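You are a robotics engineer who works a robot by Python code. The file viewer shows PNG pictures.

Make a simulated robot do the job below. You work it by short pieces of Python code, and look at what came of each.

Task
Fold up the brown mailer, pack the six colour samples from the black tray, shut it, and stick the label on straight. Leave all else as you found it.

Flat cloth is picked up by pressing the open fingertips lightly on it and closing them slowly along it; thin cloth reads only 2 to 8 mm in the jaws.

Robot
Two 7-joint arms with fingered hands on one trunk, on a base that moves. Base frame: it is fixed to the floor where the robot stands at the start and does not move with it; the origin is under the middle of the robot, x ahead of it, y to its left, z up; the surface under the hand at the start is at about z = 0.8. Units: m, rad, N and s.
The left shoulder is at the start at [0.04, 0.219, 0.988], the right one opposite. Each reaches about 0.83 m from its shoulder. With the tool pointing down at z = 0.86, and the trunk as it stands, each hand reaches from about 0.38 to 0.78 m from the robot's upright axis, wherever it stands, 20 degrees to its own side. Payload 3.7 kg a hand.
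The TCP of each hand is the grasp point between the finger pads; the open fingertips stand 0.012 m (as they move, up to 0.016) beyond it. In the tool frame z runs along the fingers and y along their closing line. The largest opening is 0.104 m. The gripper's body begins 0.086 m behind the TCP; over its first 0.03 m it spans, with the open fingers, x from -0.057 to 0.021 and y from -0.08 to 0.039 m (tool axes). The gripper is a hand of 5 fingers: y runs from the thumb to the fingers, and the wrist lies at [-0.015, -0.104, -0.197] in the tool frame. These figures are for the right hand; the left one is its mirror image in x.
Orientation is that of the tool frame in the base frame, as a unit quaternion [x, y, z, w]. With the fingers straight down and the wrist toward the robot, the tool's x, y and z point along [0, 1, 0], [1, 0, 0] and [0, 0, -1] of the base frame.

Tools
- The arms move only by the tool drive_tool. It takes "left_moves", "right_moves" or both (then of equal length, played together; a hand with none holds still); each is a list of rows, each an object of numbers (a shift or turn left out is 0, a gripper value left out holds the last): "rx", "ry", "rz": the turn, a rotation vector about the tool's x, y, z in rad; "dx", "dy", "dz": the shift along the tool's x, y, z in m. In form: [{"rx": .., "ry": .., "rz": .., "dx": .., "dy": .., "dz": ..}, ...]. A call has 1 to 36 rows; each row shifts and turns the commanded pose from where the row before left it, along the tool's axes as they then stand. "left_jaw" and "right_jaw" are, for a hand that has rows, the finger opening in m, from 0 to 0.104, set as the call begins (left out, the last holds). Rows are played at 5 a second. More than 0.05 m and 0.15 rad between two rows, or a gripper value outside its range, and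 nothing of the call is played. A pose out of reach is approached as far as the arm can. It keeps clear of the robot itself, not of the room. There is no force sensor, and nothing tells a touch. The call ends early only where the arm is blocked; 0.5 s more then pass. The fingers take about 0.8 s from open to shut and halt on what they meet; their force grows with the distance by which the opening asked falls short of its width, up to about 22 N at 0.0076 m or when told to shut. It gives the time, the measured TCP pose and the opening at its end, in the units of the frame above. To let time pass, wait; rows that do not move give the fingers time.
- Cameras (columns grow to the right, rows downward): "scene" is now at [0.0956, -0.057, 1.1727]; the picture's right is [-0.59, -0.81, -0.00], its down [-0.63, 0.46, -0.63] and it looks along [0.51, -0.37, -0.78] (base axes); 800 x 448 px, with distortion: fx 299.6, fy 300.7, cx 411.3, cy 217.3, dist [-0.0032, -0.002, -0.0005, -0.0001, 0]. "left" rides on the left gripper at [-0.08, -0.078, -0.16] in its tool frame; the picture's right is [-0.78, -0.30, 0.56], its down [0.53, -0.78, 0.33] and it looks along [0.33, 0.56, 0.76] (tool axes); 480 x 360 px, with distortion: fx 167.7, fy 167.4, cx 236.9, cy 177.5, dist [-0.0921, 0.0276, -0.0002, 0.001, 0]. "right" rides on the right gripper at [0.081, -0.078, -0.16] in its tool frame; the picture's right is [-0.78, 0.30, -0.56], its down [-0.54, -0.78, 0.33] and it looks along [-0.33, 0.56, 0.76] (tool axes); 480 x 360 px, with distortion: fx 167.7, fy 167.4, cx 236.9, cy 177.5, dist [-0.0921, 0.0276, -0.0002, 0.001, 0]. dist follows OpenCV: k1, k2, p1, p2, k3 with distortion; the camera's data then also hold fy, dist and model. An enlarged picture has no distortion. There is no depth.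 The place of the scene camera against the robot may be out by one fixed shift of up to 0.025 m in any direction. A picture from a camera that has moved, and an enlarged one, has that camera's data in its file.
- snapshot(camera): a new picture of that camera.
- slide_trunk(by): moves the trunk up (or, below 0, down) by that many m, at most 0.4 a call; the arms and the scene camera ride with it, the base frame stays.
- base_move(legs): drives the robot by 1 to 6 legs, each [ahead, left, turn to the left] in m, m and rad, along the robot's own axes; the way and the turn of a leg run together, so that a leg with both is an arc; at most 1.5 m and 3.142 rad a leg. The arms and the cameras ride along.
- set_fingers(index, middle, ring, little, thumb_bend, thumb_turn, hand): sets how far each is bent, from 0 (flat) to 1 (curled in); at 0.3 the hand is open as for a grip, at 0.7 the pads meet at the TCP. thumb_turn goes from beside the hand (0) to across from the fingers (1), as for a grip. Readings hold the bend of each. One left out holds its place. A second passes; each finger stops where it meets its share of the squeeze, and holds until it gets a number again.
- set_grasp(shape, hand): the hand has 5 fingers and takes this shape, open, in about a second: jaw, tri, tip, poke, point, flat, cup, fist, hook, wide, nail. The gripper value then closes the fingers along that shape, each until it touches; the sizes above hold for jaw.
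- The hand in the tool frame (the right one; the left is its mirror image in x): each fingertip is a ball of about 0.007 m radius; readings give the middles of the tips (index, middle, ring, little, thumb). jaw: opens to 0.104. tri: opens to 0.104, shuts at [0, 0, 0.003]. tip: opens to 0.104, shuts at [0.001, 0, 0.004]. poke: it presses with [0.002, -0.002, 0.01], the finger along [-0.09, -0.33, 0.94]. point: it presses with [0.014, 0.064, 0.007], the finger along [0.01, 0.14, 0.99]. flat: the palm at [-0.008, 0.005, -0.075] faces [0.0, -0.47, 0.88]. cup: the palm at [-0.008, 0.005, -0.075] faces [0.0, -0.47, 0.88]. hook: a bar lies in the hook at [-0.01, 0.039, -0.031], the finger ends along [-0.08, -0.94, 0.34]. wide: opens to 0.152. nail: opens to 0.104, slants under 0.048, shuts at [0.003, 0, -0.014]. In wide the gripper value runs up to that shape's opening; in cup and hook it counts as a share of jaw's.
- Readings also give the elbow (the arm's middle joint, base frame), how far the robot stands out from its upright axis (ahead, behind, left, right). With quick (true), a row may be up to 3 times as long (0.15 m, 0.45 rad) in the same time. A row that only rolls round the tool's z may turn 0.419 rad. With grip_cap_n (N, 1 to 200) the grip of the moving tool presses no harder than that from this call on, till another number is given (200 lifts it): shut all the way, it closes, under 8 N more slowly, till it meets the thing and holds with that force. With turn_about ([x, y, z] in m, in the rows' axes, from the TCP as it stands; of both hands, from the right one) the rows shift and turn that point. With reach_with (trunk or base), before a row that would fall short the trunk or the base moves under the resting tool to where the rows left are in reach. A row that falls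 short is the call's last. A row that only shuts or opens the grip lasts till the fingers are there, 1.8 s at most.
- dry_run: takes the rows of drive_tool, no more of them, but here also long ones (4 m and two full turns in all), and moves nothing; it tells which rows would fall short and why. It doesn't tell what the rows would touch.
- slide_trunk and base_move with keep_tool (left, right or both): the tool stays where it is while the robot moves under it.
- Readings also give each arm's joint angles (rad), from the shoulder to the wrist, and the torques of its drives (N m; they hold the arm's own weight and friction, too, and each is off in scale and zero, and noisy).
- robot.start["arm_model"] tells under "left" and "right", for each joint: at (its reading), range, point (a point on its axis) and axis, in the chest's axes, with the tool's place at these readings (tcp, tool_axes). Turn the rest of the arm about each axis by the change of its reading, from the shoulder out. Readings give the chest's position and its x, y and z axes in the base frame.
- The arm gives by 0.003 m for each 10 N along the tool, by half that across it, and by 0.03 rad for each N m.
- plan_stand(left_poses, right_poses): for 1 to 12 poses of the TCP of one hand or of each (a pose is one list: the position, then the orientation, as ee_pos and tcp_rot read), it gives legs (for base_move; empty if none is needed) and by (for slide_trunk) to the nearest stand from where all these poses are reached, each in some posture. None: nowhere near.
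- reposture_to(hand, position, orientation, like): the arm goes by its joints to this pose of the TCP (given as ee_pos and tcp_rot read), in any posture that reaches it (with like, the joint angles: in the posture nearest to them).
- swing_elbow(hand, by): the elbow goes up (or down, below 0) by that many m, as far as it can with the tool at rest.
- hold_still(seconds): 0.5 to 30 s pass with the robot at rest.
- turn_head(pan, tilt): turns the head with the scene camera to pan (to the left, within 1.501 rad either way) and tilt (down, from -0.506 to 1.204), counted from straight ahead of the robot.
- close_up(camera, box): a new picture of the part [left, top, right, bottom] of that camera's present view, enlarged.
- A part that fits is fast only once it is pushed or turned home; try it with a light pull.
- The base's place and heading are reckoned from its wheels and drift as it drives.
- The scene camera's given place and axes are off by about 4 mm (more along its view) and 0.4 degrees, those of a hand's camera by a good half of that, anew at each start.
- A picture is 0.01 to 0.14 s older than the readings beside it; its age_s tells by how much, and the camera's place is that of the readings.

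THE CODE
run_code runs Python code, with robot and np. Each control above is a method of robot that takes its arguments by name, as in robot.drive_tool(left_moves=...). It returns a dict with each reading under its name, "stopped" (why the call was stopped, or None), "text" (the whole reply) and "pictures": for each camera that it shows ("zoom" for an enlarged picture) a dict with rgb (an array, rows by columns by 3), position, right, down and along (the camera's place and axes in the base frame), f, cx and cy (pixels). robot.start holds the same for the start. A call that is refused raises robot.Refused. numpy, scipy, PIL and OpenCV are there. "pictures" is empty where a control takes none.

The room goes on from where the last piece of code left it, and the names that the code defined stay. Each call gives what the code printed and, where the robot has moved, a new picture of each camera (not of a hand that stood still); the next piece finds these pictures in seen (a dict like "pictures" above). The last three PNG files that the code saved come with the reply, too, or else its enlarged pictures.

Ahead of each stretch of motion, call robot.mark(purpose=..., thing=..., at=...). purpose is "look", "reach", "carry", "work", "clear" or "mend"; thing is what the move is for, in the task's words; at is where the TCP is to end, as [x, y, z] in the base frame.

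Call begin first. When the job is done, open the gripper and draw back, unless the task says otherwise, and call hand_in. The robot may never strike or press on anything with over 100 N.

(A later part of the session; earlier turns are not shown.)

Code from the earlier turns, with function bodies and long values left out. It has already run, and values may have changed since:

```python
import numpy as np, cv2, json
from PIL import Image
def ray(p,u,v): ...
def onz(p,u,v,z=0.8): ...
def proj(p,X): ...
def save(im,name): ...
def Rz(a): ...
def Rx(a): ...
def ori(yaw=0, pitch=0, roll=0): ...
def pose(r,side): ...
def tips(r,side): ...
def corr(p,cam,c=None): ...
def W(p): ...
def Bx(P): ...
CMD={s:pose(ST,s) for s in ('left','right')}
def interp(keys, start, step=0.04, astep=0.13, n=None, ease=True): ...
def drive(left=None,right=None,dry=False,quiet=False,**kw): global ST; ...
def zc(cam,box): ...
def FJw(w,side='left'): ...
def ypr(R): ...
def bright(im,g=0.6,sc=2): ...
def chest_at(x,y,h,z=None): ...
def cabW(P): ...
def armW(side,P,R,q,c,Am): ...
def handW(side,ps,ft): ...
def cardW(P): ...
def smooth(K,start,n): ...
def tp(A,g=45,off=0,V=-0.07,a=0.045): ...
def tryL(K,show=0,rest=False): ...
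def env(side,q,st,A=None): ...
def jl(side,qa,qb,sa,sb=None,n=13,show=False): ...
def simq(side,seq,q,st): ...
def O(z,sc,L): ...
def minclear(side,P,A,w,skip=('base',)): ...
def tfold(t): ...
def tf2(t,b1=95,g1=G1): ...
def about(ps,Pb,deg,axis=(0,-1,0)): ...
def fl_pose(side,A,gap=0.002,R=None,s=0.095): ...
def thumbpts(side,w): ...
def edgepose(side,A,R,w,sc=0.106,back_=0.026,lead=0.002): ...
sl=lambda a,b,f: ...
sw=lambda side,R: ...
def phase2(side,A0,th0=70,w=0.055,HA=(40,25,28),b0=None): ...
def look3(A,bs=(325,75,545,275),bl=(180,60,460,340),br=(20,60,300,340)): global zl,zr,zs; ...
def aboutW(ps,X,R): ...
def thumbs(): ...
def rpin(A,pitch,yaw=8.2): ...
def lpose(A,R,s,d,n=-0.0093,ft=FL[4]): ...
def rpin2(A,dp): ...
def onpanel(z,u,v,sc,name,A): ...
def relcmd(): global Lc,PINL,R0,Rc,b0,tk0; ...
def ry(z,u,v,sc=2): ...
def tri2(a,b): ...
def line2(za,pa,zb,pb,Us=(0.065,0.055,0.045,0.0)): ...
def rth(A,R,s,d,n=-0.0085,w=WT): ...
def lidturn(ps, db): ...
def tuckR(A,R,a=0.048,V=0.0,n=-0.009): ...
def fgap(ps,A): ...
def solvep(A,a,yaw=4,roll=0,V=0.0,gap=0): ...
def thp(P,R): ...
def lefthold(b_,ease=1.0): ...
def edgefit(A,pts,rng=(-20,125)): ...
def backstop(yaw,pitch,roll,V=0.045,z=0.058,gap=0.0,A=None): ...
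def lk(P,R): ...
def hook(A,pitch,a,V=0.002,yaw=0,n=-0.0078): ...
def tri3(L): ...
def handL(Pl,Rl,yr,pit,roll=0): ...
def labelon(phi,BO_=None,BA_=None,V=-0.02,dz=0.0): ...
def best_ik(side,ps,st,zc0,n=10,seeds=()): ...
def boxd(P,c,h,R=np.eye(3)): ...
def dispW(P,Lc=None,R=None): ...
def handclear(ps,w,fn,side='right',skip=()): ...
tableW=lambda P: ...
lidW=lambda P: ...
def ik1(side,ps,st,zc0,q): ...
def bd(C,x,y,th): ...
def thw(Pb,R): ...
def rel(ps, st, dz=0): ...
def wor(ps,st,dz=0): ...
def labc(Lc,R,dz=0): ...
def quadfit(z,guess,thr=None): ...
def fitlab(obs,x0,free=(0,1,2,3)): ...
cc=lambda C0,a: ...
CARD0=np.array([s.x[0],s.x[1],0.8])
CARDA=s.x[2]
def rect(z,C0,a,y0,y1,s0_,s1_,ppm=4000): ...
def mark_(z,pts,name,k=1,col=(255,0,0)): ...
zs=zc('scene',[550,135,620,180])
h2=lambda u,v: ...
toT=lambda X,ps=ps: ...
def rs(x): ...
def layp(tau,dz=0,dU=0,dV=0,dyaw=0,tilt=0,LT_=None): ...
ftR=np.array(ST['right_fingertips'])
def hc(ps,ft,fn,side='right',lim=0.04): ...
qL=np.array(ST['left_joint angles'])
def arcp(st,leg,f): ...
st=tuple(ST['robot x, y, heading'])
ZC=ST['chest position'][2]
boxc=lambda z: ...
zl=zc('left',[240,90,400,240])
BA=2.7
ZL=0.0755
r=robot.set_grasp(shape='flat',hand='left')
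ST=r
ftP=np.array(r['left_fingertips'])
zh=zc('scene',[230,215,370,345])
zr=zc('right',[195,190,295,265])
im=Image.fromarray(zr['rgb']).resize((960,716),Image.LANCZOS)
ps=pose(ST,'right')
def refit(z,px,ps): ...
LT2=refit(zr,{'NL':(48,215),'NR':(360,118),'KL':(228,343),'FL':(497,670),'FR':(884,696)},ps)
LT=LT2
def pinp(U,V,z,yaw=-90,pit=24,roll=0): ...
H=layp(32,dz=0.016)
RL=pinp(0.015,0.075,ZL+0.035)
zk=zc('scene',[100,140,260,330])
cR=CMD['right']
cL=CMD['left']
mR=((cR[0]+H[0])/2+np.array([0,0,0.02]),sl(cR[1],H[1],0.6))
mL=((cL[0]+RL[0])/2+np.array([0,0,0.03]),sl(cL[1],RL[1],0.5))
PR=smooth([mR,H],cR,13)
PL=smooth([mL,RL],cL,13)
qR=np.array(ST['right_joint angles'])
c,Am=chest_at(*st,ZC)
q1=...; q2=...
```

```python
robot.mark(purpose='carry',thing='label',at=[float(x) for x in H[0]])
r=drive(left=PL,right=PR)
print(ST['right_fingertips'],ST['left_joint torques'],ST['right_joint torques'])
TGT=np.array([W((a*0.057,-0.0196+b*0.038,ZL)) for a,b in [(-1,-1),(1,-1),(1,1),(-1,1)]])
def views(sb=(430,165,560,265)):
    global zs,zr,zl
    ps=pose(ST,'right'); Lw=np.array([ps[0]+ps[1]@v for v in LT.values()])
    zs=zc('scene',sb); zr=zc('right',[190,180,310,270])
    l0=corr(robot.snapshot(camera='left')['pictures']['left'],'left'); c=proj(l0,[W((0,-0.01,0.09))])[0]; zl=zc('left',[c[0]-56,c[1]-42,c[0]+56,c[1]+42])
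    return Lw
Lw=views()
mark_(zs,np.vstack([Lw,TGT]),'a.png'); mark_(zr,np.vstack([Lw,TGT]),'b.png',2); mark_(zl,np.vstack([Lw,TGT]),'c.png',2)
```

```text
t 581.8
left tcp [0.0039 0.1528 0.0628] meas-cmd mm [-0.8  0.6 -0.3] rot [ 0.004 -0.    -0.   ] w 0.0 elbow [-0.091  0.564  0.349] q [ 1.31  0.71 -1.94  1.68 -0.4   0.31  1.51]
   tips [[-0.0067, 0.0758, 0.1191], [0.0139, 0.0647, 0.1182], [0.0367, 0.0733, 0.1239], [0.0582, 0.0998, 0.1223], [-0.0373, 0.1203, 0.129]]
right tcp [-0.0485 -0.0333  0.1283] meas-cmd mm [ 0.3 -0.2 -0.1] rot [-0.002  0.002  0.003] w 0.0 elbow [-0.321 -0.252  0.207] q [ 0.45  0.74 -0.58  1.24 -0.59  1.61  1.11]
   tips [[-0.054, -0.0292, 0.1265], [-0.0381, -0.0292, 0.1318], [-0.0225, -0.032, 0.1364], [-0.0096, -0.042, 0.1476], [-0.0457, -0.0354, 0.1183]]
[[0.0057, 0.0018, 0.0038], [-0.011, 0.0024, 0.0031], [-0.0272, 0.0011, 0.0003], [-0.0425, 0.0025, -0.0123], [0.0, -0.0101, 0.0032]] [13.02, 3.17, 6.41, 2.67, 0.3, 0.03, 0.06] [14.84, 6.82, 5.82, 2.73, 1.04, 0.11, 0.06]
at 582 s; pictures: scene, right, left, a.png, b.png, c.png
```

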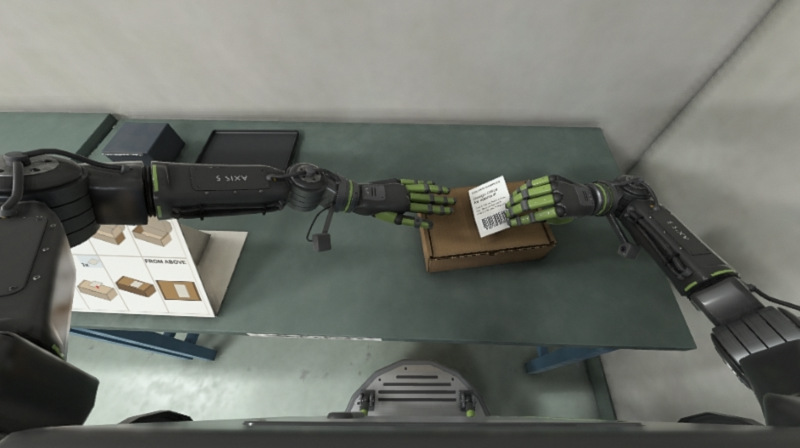

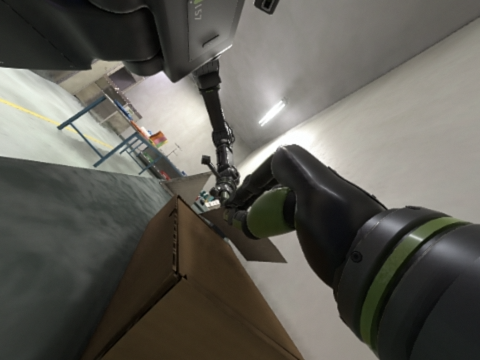

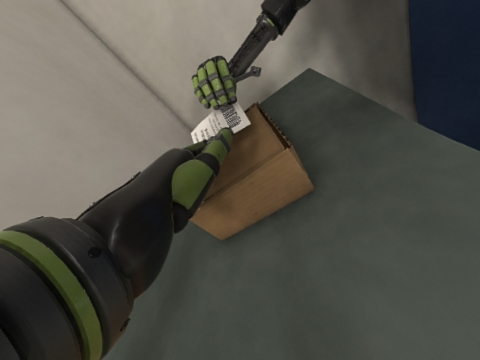

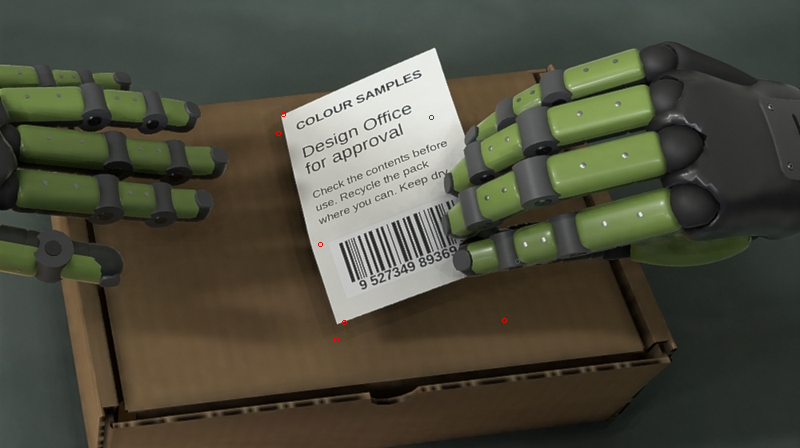

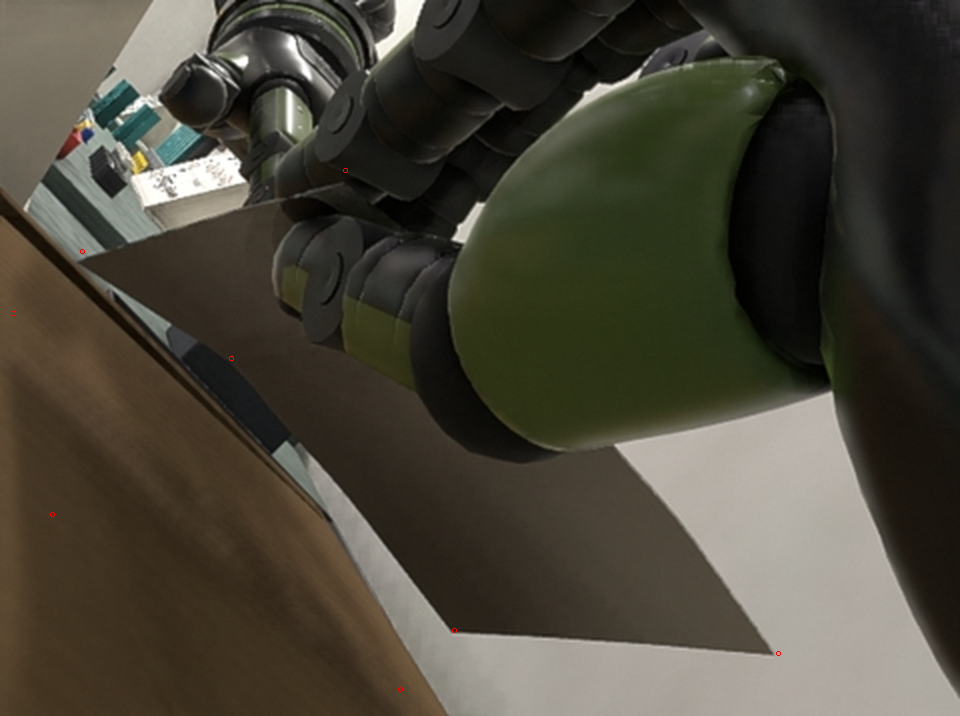

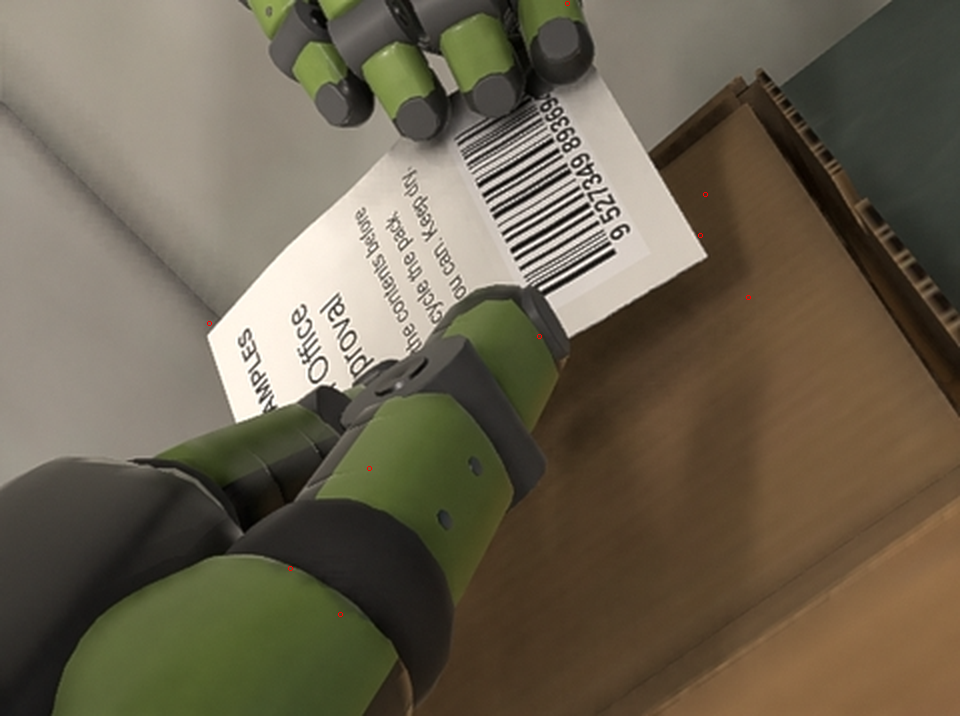

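```python
ftP=np.array(ST['left_fingertips']); print(ftP,ST['left_bend'])
for pit in (10,15,20,25): print(pit,(ftP@ori(0,pit).T).round(4).tolist())
for k,a,b in [('NL',(337,324),(77,262)),('FL',(280,116),(453,631)),('FR',(436,48),(775,655))]:
    X,e=tri2(ray(zs,*a),ray(zr,*h2(*b))); print('s+r',k,Bx(X),round(e*1000,1))
for k,a,b in [('NL',(337,324),(706,258)),('FR',(436,48),(207,337)),('lidNR',(648,352),(748,102))]:
    X,e=tri2(ray(zs,*a),ray(zl,*h2(*b))); print('s+l',k,Bx(X),round(e*1000,1))
print('lid corners',[Bx(onz(zs,*v,zz)).round(4).tolist() for v,zz in [((648,352),0.874),((124,412),0.874),((529,72),0.8765)]])
z2=zc('right',[130,180,310,315]); im=Image.fromarray(bright(z2['rgb'],1.5) if False else np.clip(z2['rgb']*1.8,0,255).astype(np.uint8)).resize((960,716),Image.LANCZOS); im.save('a.png')
lidq=np.array([W((a,b,z)) for a,b,z in [(-0.0797,-0.1148,0.074),(0.078,-0.116,0.0765),(0.078,0.1153,0.0765),(-0.079,0.1164,0.074)]]); print(proj(z2,lidq)*2, proj(zs,lidq),proj(zl,lidq)*2)
```

```text
[[-0.0106  0.0932 -0.0204]
 [ 0.01    0.103  -0.0151]
 [ 0.0328  0.0974 -0.0238]
 [ 0.0543  0.0725 -0.0331]
 [-0.0412  0.0565 -0.0475]] [0.02, 0.01, 0.0, 0.03, 0.7, 0.0]
10 [[0.0882, -0.0106, 0.0363], [0.0988, 0.01, 0.0328], [0.0918, 0.0328, 0.0404], [0.0657, 0.0543, 0.0452], [0.0474, -0.0412, 0.0566]]
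15 [[0.0847, -0.0106, 0.0438], [0.0956, 0.01, 0.0412], [0.0879, 0.0328, 0.0482], [0.0615, 0.0543, 0.0507], [0.0423, -0.0412, 0.0605]]
20 [[0.0806, -0.0106, 0.051], [0.0916, 0.01, 0.0494], [0.0834, 0.0328, 0.0557], [0.0568, 0.0543, 0.0559], [0.0368, -0.0412, 0.064]]
25 [[0.0758, -0.0106, 0.0579], [0.087, 0.01, 0.0572], [0.0782, 0.0328, 0.0627], [0.0517, 0.0543, 0.0606], [0.0311, -0.0412, 0.0669]]
s+r NL [-0.0557  0.0206  0.0889] 0.8
s+r FL [0.0572 0.0199 0.0903] 1.2
s+r FR [ 0.0558 -0.0451  0.1313] 0.4
s+l NL [-0.0554  0.0204  0.0879] 0.3
s+l FR [ 0.0574 -0.0457  0.1299] 1.2
s+l lidNR [-0.077  -0.1183  0.0705] 1.2
lid corners [[-0.0792, -0.116, 0.074], [-0.079, 0.1169, 0.074], [0.0781, -0.1138, 0.0765]]
[[266.6076 449.8562]
 [944.923  990.8618]
 [541.9524 335.5282]
 [280.8753  81.907 ]] [[645.7542 353.367 ]
 [533.2754  71.7736]
 [ 75.1467 117.9696]
 [125.1662 411.9142]] [[751.9938  86.6709]
 [334.716  424.3273]
 [191.7866 965.016 ]
 [982.3289 442.383 ]]
at 582 s; pictures: a.png
```

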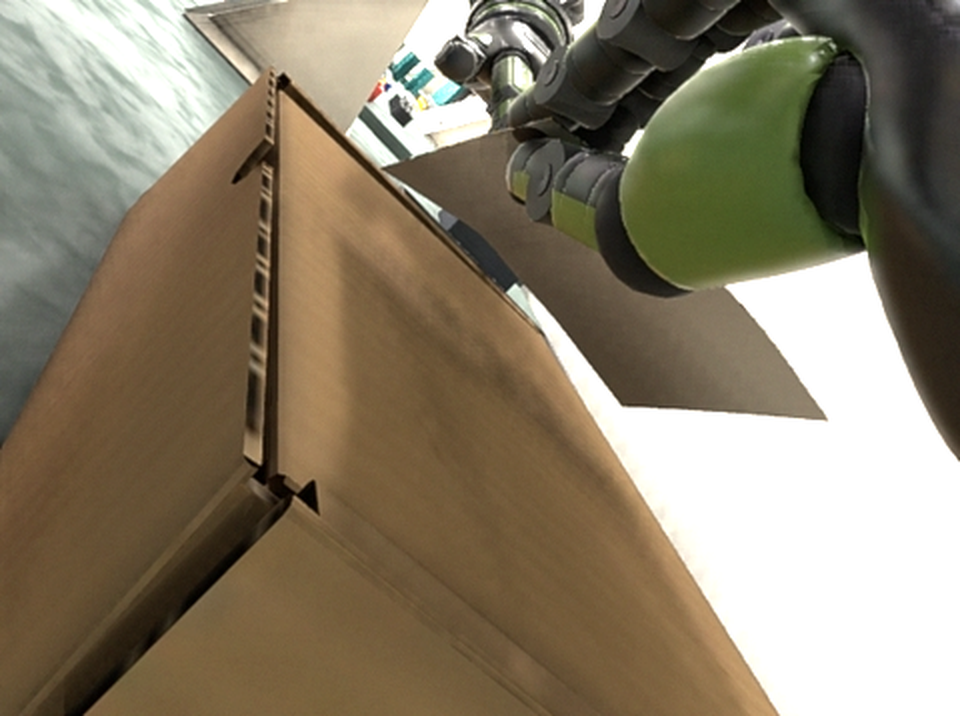

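```python
robot.mark(purpose='reach',thing='label',at=[float(x) for x in pinp(0.012,0.01,ZL)[0]])
r=robot.set_fingers(index=0.133,middle=0.124,ring=0.154,little=0.12,hand='left'); ST=r
print(r['clock'],r['left_bend'],r['left_fingertips'],r['right_fingertips'])
ftP=np.array(r['left_fingertips']); 
for pit in (20,25,28,32): print(pit,(ftP@ori(0,pit).T).round(4).tolist())
Lw=views()
mark_(zs,np.vstack([Lw,TGT]),'a.png'); mark_(zr,np.vstack([Lw,TGT]),'b.png',2)
```

```text
582.7 [0.14, 0.03, 0.14, 0.12, 0.34, 0.05] [[-0.0087, 0.082, -0.0101], [0.011, 0.1019, -0.0121], [0.0302, 0.081, -0.009], [0.0522, 0.068, -0.0271], [-0.0412, 0.0565, -0.0475]] [[0.0057, 0.0018, 0.0038], [-0.011, 0.0024, 0.0031], [-0.0272, 0.0011, 0.0003], [-0.0425, 0.0025, -0.0123], [0.0, -0.0101, 0.0032]]
20 [[0.0736, -0.0087, 0.0375], [0.0916, 0.011, 0.0462], [0.073, 0.0302, 0.0362], [0.0546, 0.0522, 0.0487], [0.0368, -0.0412, 0.064]]
25 [[0.07, -0.0087, 0.0438], [0.0872, 0.011, 0.054], [0.0696, 0.0302, 0.0424], [0.0502, 0.0522, 0.0533], [0.0311, -0.0412, 0.0669]]
28 [[0.0677, -0.0087, 0.0474], [0.0843, 0.011, 0.0585], [0.0673, 0.0302, 0.046], [0.0473, 0.0522, 0.0559], [0.0276, -0.0412, 0.0685]]
32 [[0.0642, -0.0087, 0.052], [0.08, 0.011, 0.0643], [0.0639, 0.0302, 0.0506], [0.0433, 0.0522, 0.059], [0.0227, -0.0412, 0.0702]]
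at 583 s; pictures: scene, left, a.png, b.png
```

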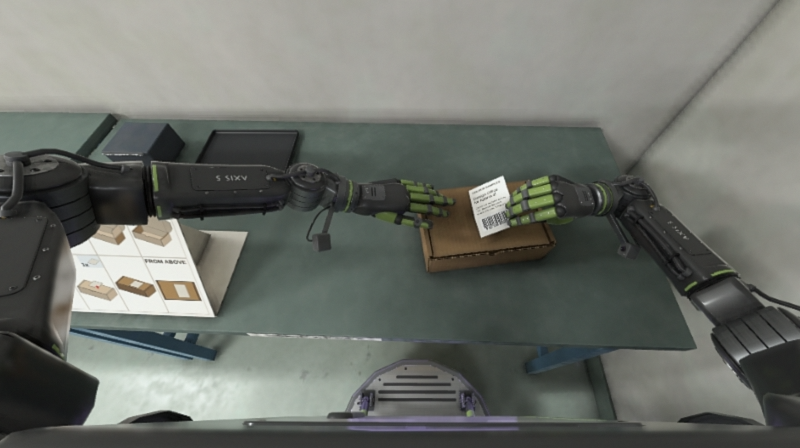

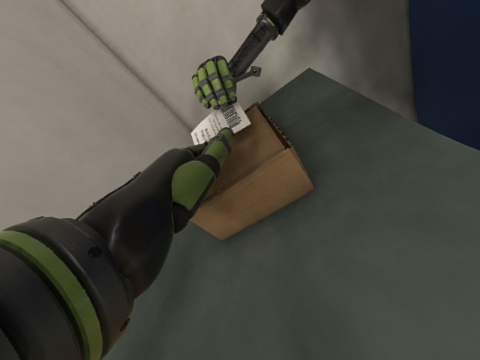

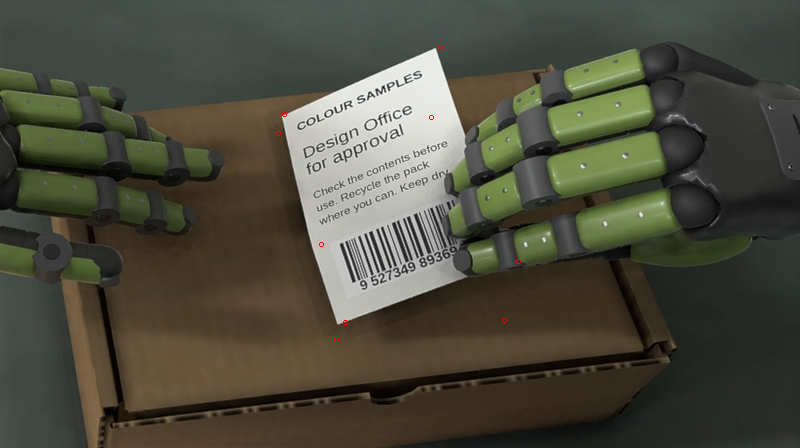

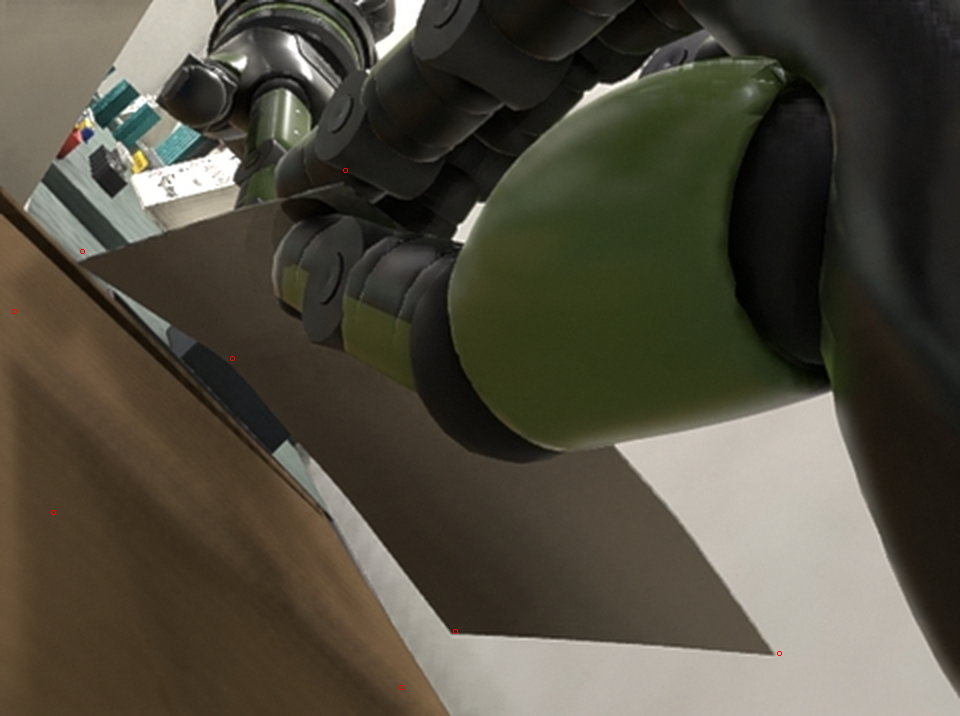

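```python
TL=tips(ST,'left'); print(Bx(TL),proj(zs,TL)); mark_(zs,TL,'a.png'); mark_(zl,TL,'b.png',2)
def lidz(U,V=0): return 0.075+0.018*U
def pinp(U,V,dz,yaw=-90,pit=28):
    def f(ro):
        R=ori(yaw,pit,ro); a,b=R@ftP[0],R@ftP[2]; return (b[2]-a[2])-0.018*(b[0]-a[0])
    from scipy.optimize import brentq
    ro=brentq(f,-20,20); R=Rz(BA)@ori(yaw,pit,ro); c=(ftP[0]+ftP[2])/2; return (W((U,V,lidz(U)+0.007+dz))-R@c,R)
def rotB(ps,Rb,cB):
    Rw=Rz(BA)@Rb@Rz(-BA); c=W(cB); return (c+Rw@(ps[0]-c),Rw@ps[1])
mv=lambda ps,d:(ps[0]+Rz(BA)@np.array(d),ps[1])
T1=rotB(mv(CMD['right'],(-0.0013,-0.0012,-0.0145)),Rz(0.3),(0,0.019,0.075))
T2=mv(T1,(0,-0.002,-0.006)); T2=rotB(T2,Rx(-7),Bx(T2[0])+np.array([0.001,0.001,-0.004]))
for p in (T1,T2): print(Bx(p[0]),ypr(p[1]),hc(p,ftR,lidW,lim=0.03),hc(p,FJw(0.016,'right'),lidW,lim=0.03),ik1('right',p,st,ZC,np.array(ST['right_joint angles']))[0])
L1=pinp(0.008,0.0135,0.018); L2=pinp(0.008,0.0115,-0.003)
for p in (L1,L2): print(Bx(p[0]),ypr(p[1]),Bx(p[0]+ftP@p[1].T).round(4).tolist(),hc(p,ftP,lidW,'left',0.03),ik1('left',p,st,ZC,np.array(ST['left_joint angles']))[:2])
Ca,ra,_=handW('left',L1,ftP); Cb,rb,_=handW('right',T2,ftR); print('hand gap',(np.linalg.norm(Ca[:,None]-Cb[None],axis=2)-ra[:,None]-rb[None]).min())
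```

```text
[[-0.0046  0.082   0.105 ]
 [ 0.0151  0.0645  0.1149]
 [ 0.0343  0.0824  0.1036]
 [ 0.0563  0.1016  0.1149]
 [-0.0371  0.1204  0.1289]] [[179.1983 219.3705]
 [211.8496 166.032 ]
 [162.1059 150.2284]
 [114.1715 101.1447]
 [107.1042 263.2195]]
[-0.0498 -0.0346  0.1139] [ 91.3  60.6 -15.7] {'tip0': 26, 'th': 14, 'tip4': 18} {'th': 11, 'tip4': 13} 0.3621048773204554
[-0.0498 -0.0361  0.108 ] [ 93.2  53.4 -15.4] {'tip0': 20, 'tip1': 25, 'th': 11, 'tip4': 12} {'th': 8, 'tip4': 8} 0.43291383867808264
[-0.0002  0.081   0.0529] [-90.   28.    3.2] [[-0.0115, 0.0133, 0.0998], [0.0076, -0.0033, 0.112], [0.0275, 0.0137, 0.1005], [0.0489, 0.0337, 0.1116], [-0.0451, 0.0534, 0.119]] {'f0': 18, 'tip0': 14, 'f1': 29, 'tip1': 26, 'f2': 21, 'tip2': 15, 'tip3': 26, 'th': 20} (np.float64(0.7180478328794955), np.float64(0.052558005736787775))
[-0.0002  0.079   0.0319] [-90.   28.    3.2] [[-0.0115, 0.0113, 0.0788], [0.0076, -0.0053, 0.091], [0.0275, 0.0117, 0.0795], [0.0489, 0.0317, 0.0906], [-0.0451, 0.0514, 0.098]] {'palm': 22, 'f0': -3, 'tip0': -7, 'f1': 8, 'tip1': 5, 'f2': 0, 'tip2': -6, 'f3': 10, 'tip3': 5, 'th': -1, 'tip4': 12} (np.float64(0.7511133081001733), np.float64(0.05076173888331287))
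hand gap 0.029883940783696467
at 583 s; pictures: a.png, b.png
```

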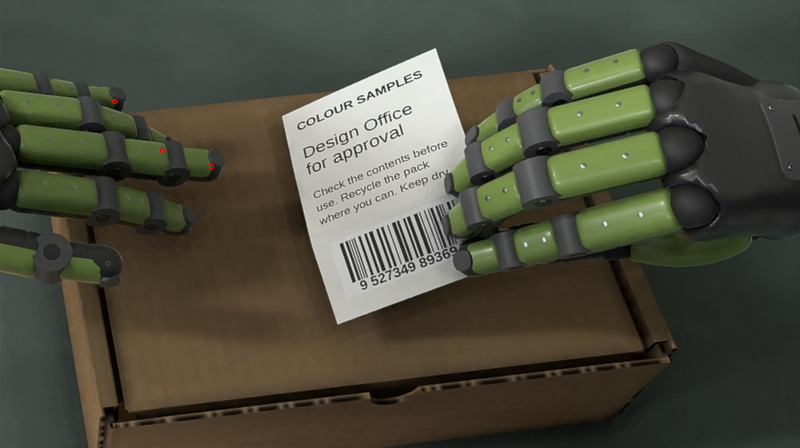

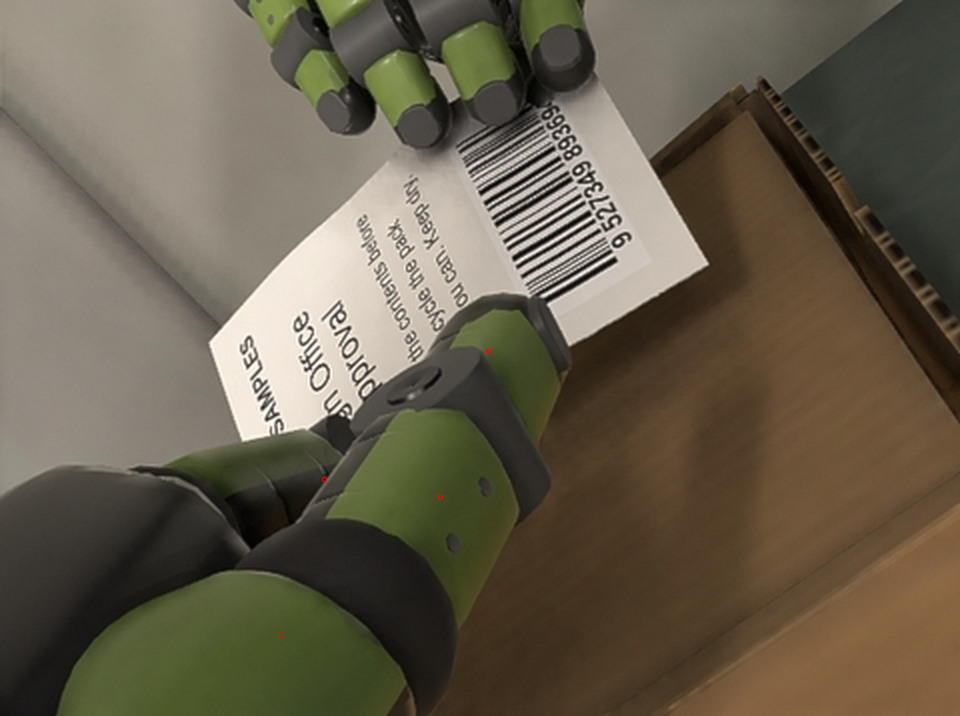

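```python
PIT=25
L1=pinp(0.008,0.0135,0.018,pit=PIT)
cR=CMD['right']
PR=interp([T1],cR,n=4)+interp([T2],T1,n=3); PL=interp([L1],CMD['left'],n=7)
robot.mark(purpose='carry',thing='label',at=[float(x) for x in T2[0]])
r=drive(left=PL,right=PR)
print(ST['left_fingertips'],ST['left_bend'],ST['right_fingertips'],ST['left_joint torques'],ST['right_joint torques'])
TGT=np.array([W((a*0.057-0.0005,-0.019+b*0.038,lidz(a*0.057))) for a,b in [(-1,-1),(1,-1),(1,1),(-1,1)]])
Lw=views()
mark_(zs,TGT,'a.png'); mark_(zr,TGT,'b.png',2); mark_(zl,TGT,'c.png',2)
```

```text
t 584.5
left tcp [0.     0.0842 0.0551] meas-cmd mm [ 0.4  0.9 -1.4] rot [-0.002  0.006  0.002] w 0.0392 elbow [-0.069  0.512  0.329] q [ 1.29  0.53 -1.94  1.63 -0.4   0.18  1.51]
   tips [[-0.0106, 0.0143, 0.0986], [0.0086, -0.0029, 0.1098], [0.0283, 0.0148, 0.0991], [0.0495, 0.0354, 0.1119], [-0.0437, 0.0522, 0.1197]]
right tcp [-0.0485 -0.0373  0.1079] meas-cmd mm [ 1.3 -1.3 -0.1] rot [-0.002  0.006  0.001] w 0.0 elbow [-0.316 -0.26   0.215] q [ 0.47  0.76 -0.61  1.26 -0.68  1.57  1.12]
   tips [[-0.054, -0.0335, 0.1056], [-0.0381, -0.0328, 0.1108], [-0.0225, -0.0349, 0.1157], [-0.0095, -0.0435, 0.128], [-0.0457, -0.0397, 0.0988]]
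[[-0.0087, 0.082, -0.0101], [0.011, 0.1019, -0.0121], [0.0302, 0.081, -0.009], [0.052, 0.0674, -0.0284], [-0.0406, 0.0572, -0.0468]] [0.14, 0.03, 0.15, 0.11, 0.33, 0.05] [[0.0057, 0.0018, 0.0038], [-0.011, 0.0024, 0.0031], [-0.0272, 0.0011, 0.0003], [-0.0425, 0.0025, -0.0123], [-0.0002, -0.0091, 0.0036]] [13.99, 1.77, 6.79, 2.51, 0.23, -0.02, 0.06] [15.41, 6.69, 6.08, 2.53, 1.01, 0.19, 0.03]
at 585 s; pictures: scene, right, left, a.png, b.png, c.png
```

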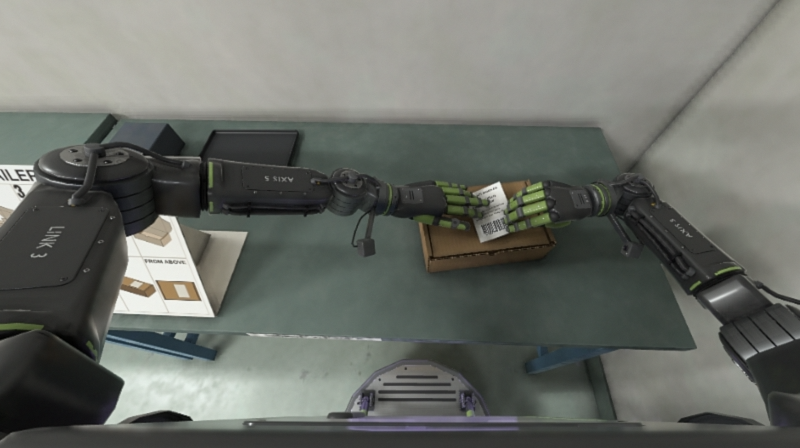

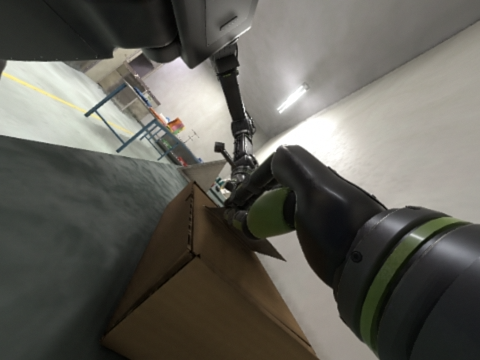

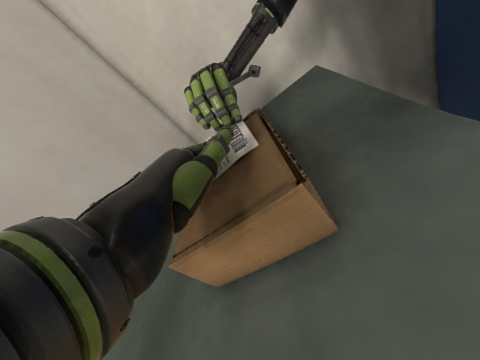

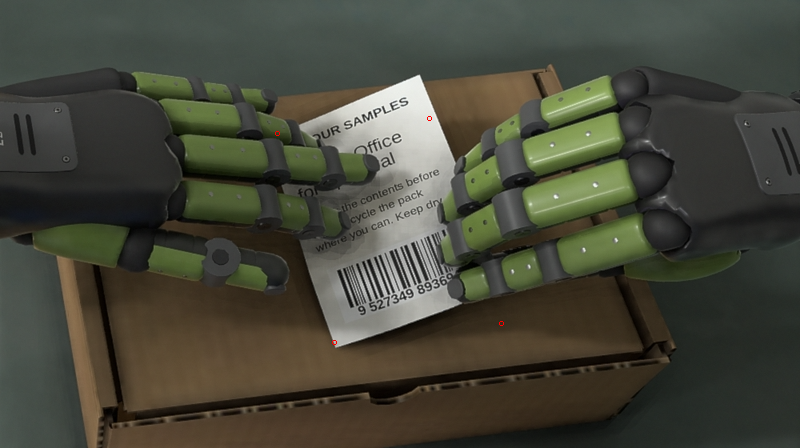

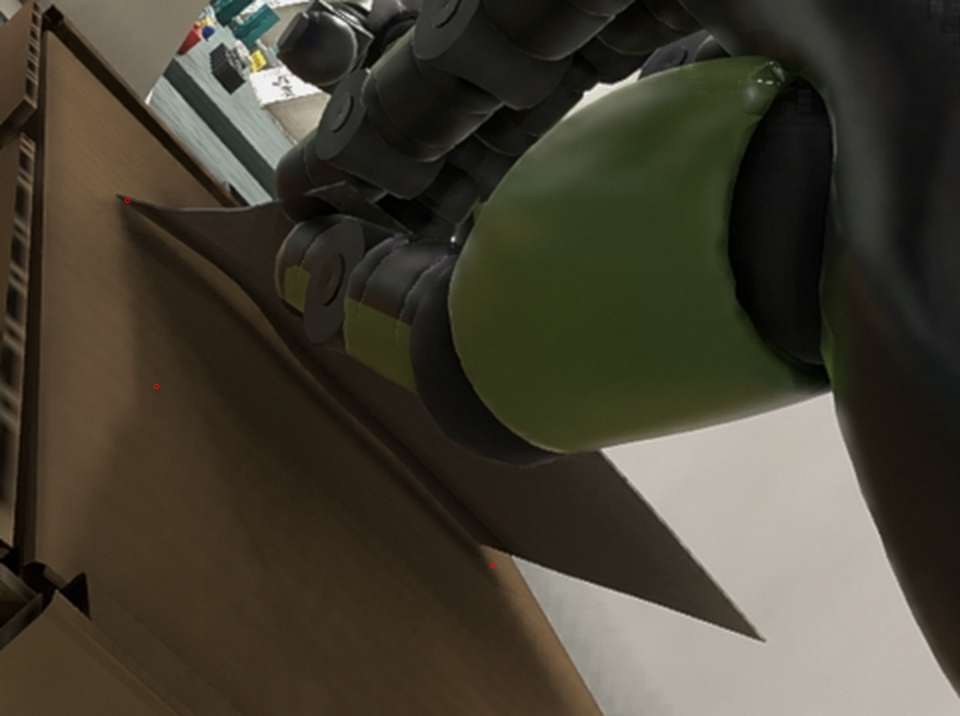

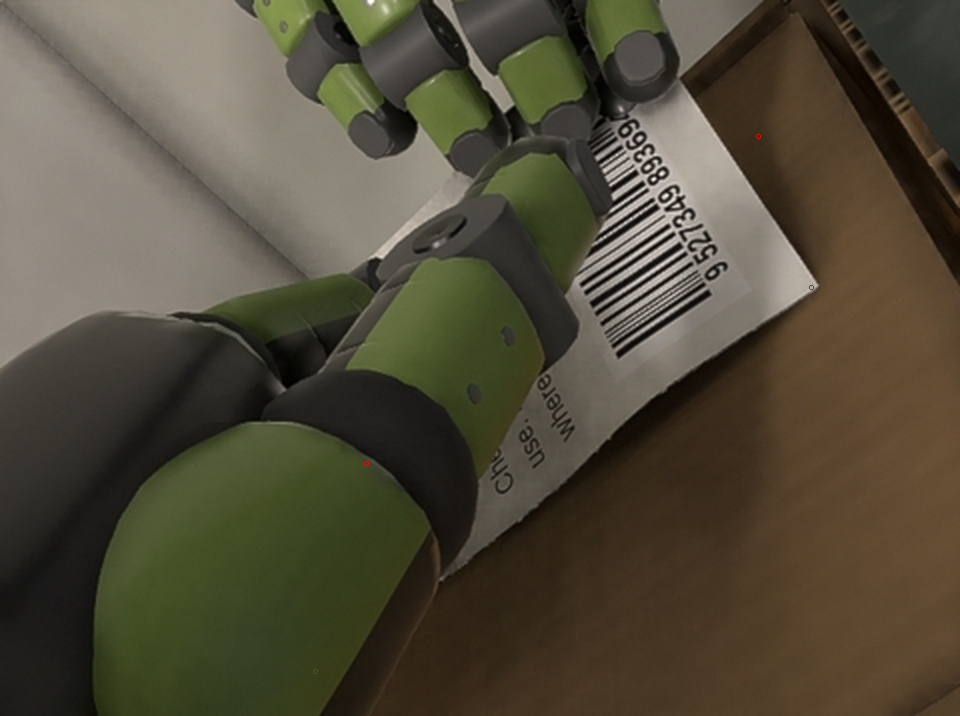

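```python
FRw,e=tri2(ray(zs,420,75),ray(zr,*h2(765,640))); print('FR',Bx(FRw),e)
NLw,e=tri3([ray(zs,335,348),ray(zr,*h2(116,196)),ray(zl,*h2(819,286))]); print('NL',Bx(NLw),e)
zq=zc('right',[232,228,292,273]); im=Image.fromarray(np.clip(zq['rgb']*2.0,0,255).astype(np.uint8)).resize((960,716),Image.LANCZOS); im.save('a.png')
zs2=zc('scene',[462,175,522,215]); mark_(zs2,TGT,'b.png')
o,d=ray(zr,*h2(480,544))
for t in np.arange(0.28,0.315,0.005): X=o+d*t; print(round(t,3),Bx(X),round(np.linalg.norm(X-FRw),4),round(np.linalg.norm(X-NLw),4),proj(zs,X)[0].round(0),proj(zs2,X)[0].round(0))
```

```text
FR [ 0.0564 -0.0429  0.1112] 0.0005184986614190037
NL [-0.0592  0.0192  0.0731] [np.float64(0.3), np.float64(0.4), np.float64(0.7)]
0.28 [0.0409 0.0062 0.0794] 0.0605 0.1012 [312. 153.] [215. 270.]
0.285 [0.0439 0.0102 0.0788] 0.0634 0.1037 [302. 150.] [190. 262.]
0.29 [0.0468 0.0141 0.0781] 0.0666 0.1063 [293. 146.] [165. 254.]
0.295 [0.0498 0.0181 0.0774] 0.07 0.1091 [283. 143.] [141. 246.]
0.3 [0.0528 0.0221 0.0768] 0.0736 0.1121 [273. 140.] [117. 237.]
0.305 [0.0557 0.026  0.0761] 0.0774 0.1152 [264. 137.] [ 93. 229.]
0.31 [0.0587 0.03   0.0754] 0.0813 0.1185 [254. 133.] [ 69. 221.]
at 585 s; pictures: a.png, b.png
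```

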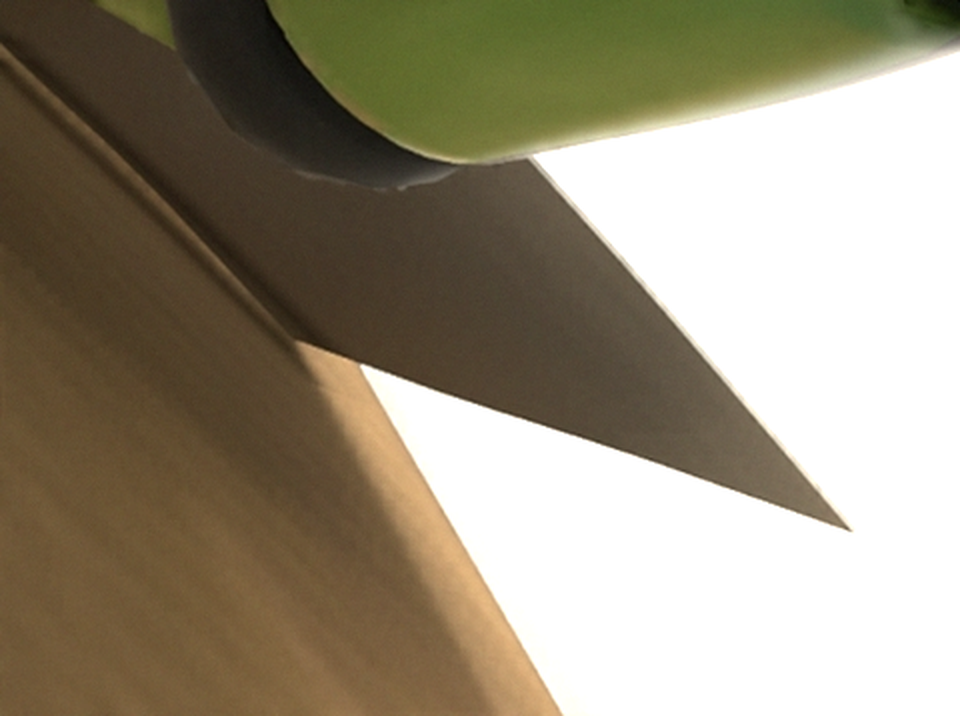

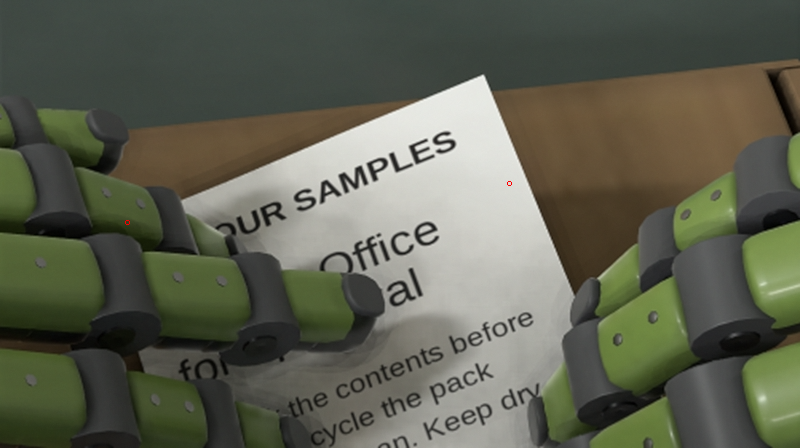

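```python
for zz in (0.876,0.878,0.880): print(zz,Bx(onz(zs2,138,350,zz)))
FRw2,e=tri2(ray(zs2,484,75),ray(zq,*h2(852,531))); print(Bx(FRw2),e)
a=np.array([484,75.]);b=np.array([183,199.])
for k in (1.15,1.2,1.25,1.3):
    X=onz(zs2,*(a+(b-a)*k),0.8765); print(k,Bx(X),np.linalg.norm(X-FRw2).round(4),np.linalg.norm(X-NLw).round(4),(proj(zq,X)[0]*2).round(0))
zs3=zc('scene',[462,195,502,245]); mark_(zs3,np.linspace(TGT[2],TGT[3],25),'a.png')
```

```text
0.876 [0.027  0.0238 0.076 ]
0.878 [0.0257 0.0244 0.078 ]
0.88 [0.0244 0.025  0.08  ]
[ 0.0566 -0.0429  0.1108] 0.0005561837911141228
1.15 [0.0571 0.0169 0.0765] 0.069 0.1164 [334. 393.]
1.2 [0.056  0.0201 0.0765] 0.0718 0.1153 [319. 369.]
1.25 [0.0549 0.0234 0.0765] 0.0747 0.1143 [304. 346.]
1.3 [0.0538 0.0266 0.0765] 0.0776 0.1134 [289. 323.]
at 585 s; pictures: a.png
```

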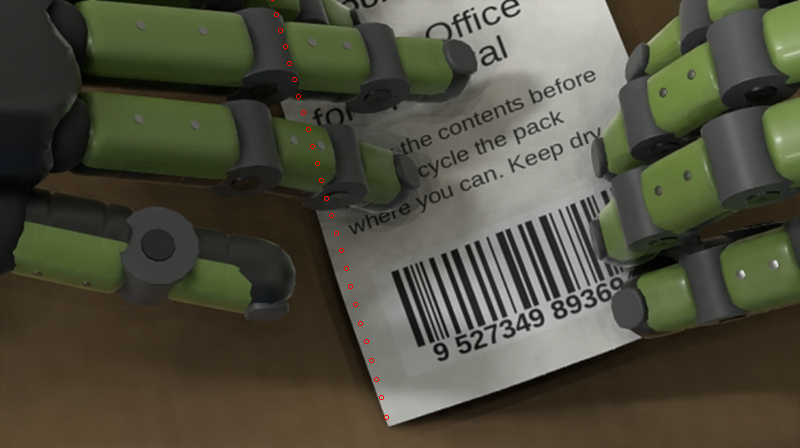

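```python
T3=rotB(CMD['right'],Rz(-1.8),(-0.059,0.019,0.073)); T3=mv(T3,(0.001,0,0))
L2=pinp(0.008,0.0115,0.0038,pit=PIT)
robot.mark(purpose='work',thing='label',at=[float(x) for x in L2[0]])
r=drive(left=interp([L2],CMD['left'],n=4),right=interp([T3],CMD['right'],n=2))
print(ST['left_fingertips'],ST['left_joint torques'])
Lw=views()
zs2=zc('scene',[462,175,522,215]); mark_(zs2,np.vstack([TGT,np.linspace(TGT[2],TGT[3],25)]),'a.png')
zs3=zc('scene',[462,195,502,245]); mark_(zs3,np.linspace(TGT[2],TGT[3],25),'b.png')
zq=dict(zr); zq['rgb']=np.clip(zr['rgb']*2.0,0,255).astype(np.uint8); mark_(zq,TGT,'c.png',2)
```

```text
t 585.6
left tcp [-0.0005  0.083   0.0406] meas-cmd mm [-0.2  1.6 -1.7] rot [-0.002  0.006  0.001] w 0.0392 elbow [-0.072  0.507  0.318] q [ 1.24  0.52 -1.91  1.59 -0.4   0.18  1.48]
   tips [[-0.0113, 0.013, 0.0841], [0.0078, -0.0042, 0.0953], [0.0276, 0.0135, 0.0846], [0.0494, 0.0322, 0.098], [-0.0443, 0.051, 0.1052]]
right tcp [-0.0483 -0.0372  0.1073] meas-cmd mm [ 2.2 -0.9 -0.7] rot [-0.003 -0.001  0.001] w 0.0 elbow [-0.326 -0.259  0.21 ] q [ 0.44  0.78 -0.6   1.29 -0.67  1.53  1.11]
   tips [[-0.0536, -0.0333, 0.105], [-0.0378, -0.033, 0.1103], [-0.0223, -0.0356, 0.1152], [-0.0096, -0.0446, 0.1277], [-0.0455, -0.0397, 0.0983]]
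[[-0.0087, 0.082, -0.0101], [0.011, 0.1019, -0.0121], [0.0302, 0.081, -0.009], [0.0527, 0.0693, -0.0281], [-0.0406, 0.0572, -0.0468]] [13.72, 1.85, 6.77, 2.5, 0.19, 0.1, 0.01]
at 586 s; pictures: scene, left, a.png, b.png, c.png
```

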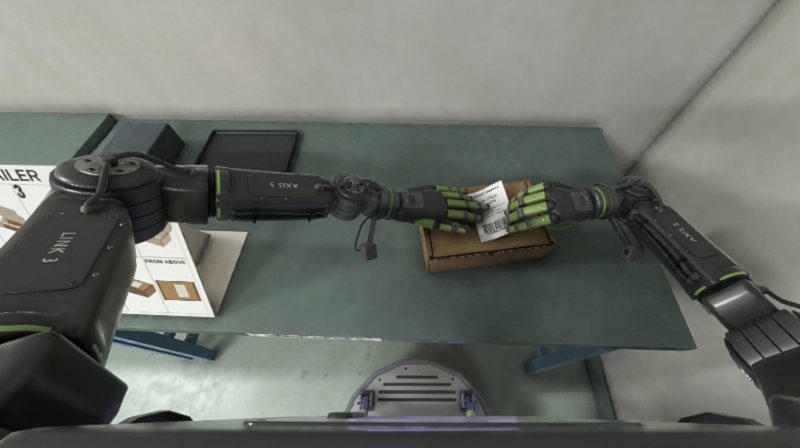

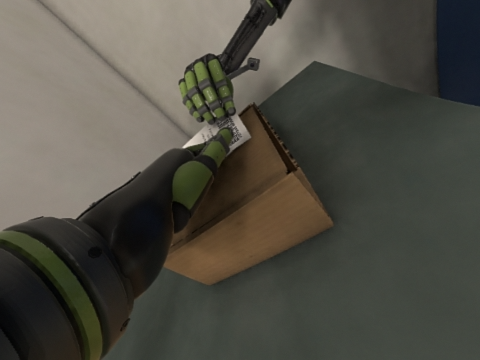

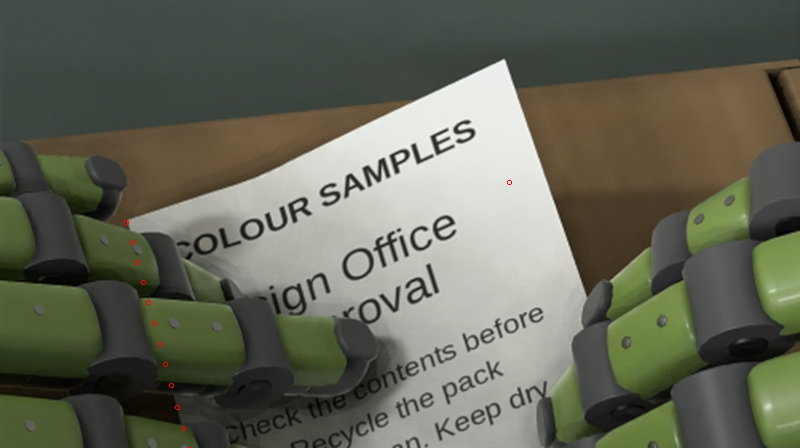

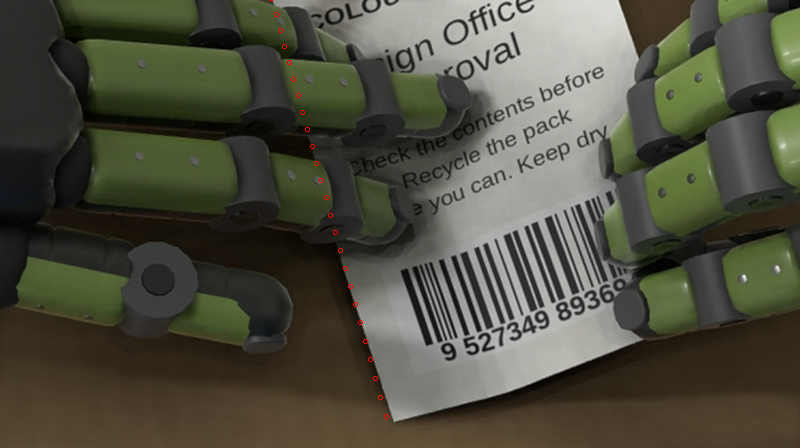

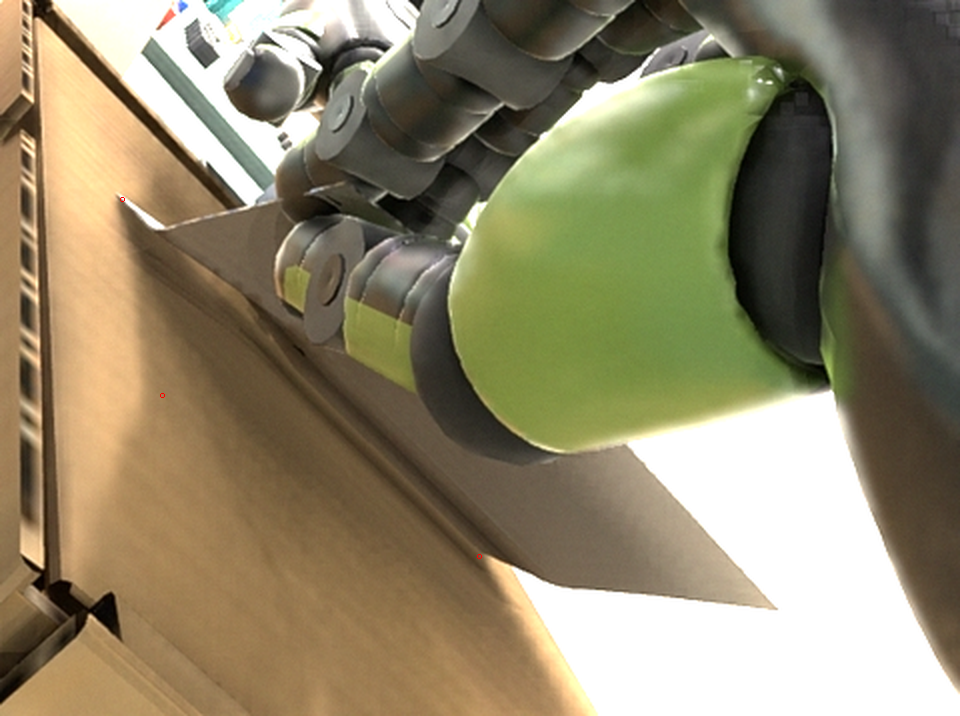

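```python
L3=pinp(0.008,0.0110,-0.002,pit=PIT)
robot.mark(purpose='work',thing='label',at=[float(x) for x in L3[0]])
r=drive(left=interp([L3],CMD['left'],n=3),grip_cap_n=200)
print(ST['left_fingertips'],ST['left_bend'],ST['left_joint torques'],ST['right_fingertips'])
r=robot.set_fingers(middle=0.135,hand='left'); ST=r
print(ST['left_fingertips'],ST['left_bend'],ST['left_joint torques'],Bx(tips(ST,'left')),ST['right_fingertips'])
Lw=views()
zs2=zc('scene',[462,175,522,215]); mark_(zs2,np.vstack([TGT,np.linspace(TGT[2],TGT[3],25)]),'a.png')
zs3=zc('scene',[462,195,502,245]); mark_(zs3,np.linspace(TGT[2],TGT[3],25),'b.png')
zq=dict(zr); zq['rgb']=np.clip(zr['rgb']*2.0,0,255).astype(np.uint8); mark_(zq,TGT,'c.png',2)
```

```text
t 586.7
left tcp [-0.0011  0.0821  0.0369] meas-cmd mm [-0.7  1.2  0.4] rot [-0.009  0.005 -0.002] w 0.0398 elbow [-0.076  0.505  0.313] q [ 1.22  0.52 -1.9   1.58 -0.41  0.19  1.47]
   tips [[-0.0129, 0.0129, 0.0793], [0.0071, -0.0047, 0.0922], [0.0264, 0.014, 0.0812], [0.0488, 0.0316, 0.0946], [-0.045, 0.0506, 0.1017]]
[[-0.0096, 0.0809, -0.009], [0.011, 0.1019, -0.0121], [0.0297, 0.0799, -0.0094], [0.0527, 0.0693, -0.0281], [-0.0406, 0.0572, -0.0468]] [0.13, 0.03, 0.15, 0.11, 0.33, 0.05] [12.33, 3.04, 4.67, 2.07, 0.01, 0.02, -0.04] [[0.0057, 0.0018, 0.0038], [-0.011, 0.0024, 0.0031], [-0.0272, 0.0011, 0.0003], [-0.0425, 0.0025, -0.0123], [-0.0002, -0.0091, 0.0036]]
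[[-0.0096, 0.0809, -0.009], [0.0109, 0.1022, -0.0143], [0.0311, 0.0785, -0.0089], [0.0527, 0.0693, -0.0281], [-0.0406, 0.0572, -0.0468]] [0.13, 0.02, 0.16, 0.11, 0.33, 0.05] [12.1, 2.75, 5.19, 1.7, 0.07, 0.0, -0.04] [[-0.0132  0.0127  0.079 ]
 [ 0.0065 -0.0043  0.094 ]
 [ 0.0275  0.0148  0.0801]
 [ 0.0484  0.0313  0.0946]
 [-0.0454  0.0503  0.1014]] [[0.0057, 0.0018, 0.0038], [-0.011, 0.0024, 0.0031], [-0.0272, 0.0011, 0.0003], [-0.0425, 0.0025, -0.0123], [0.0002, -0.0104, 0.0035]]
at 588 s; pictures: scene, left, a.png, b.png, c.png
```

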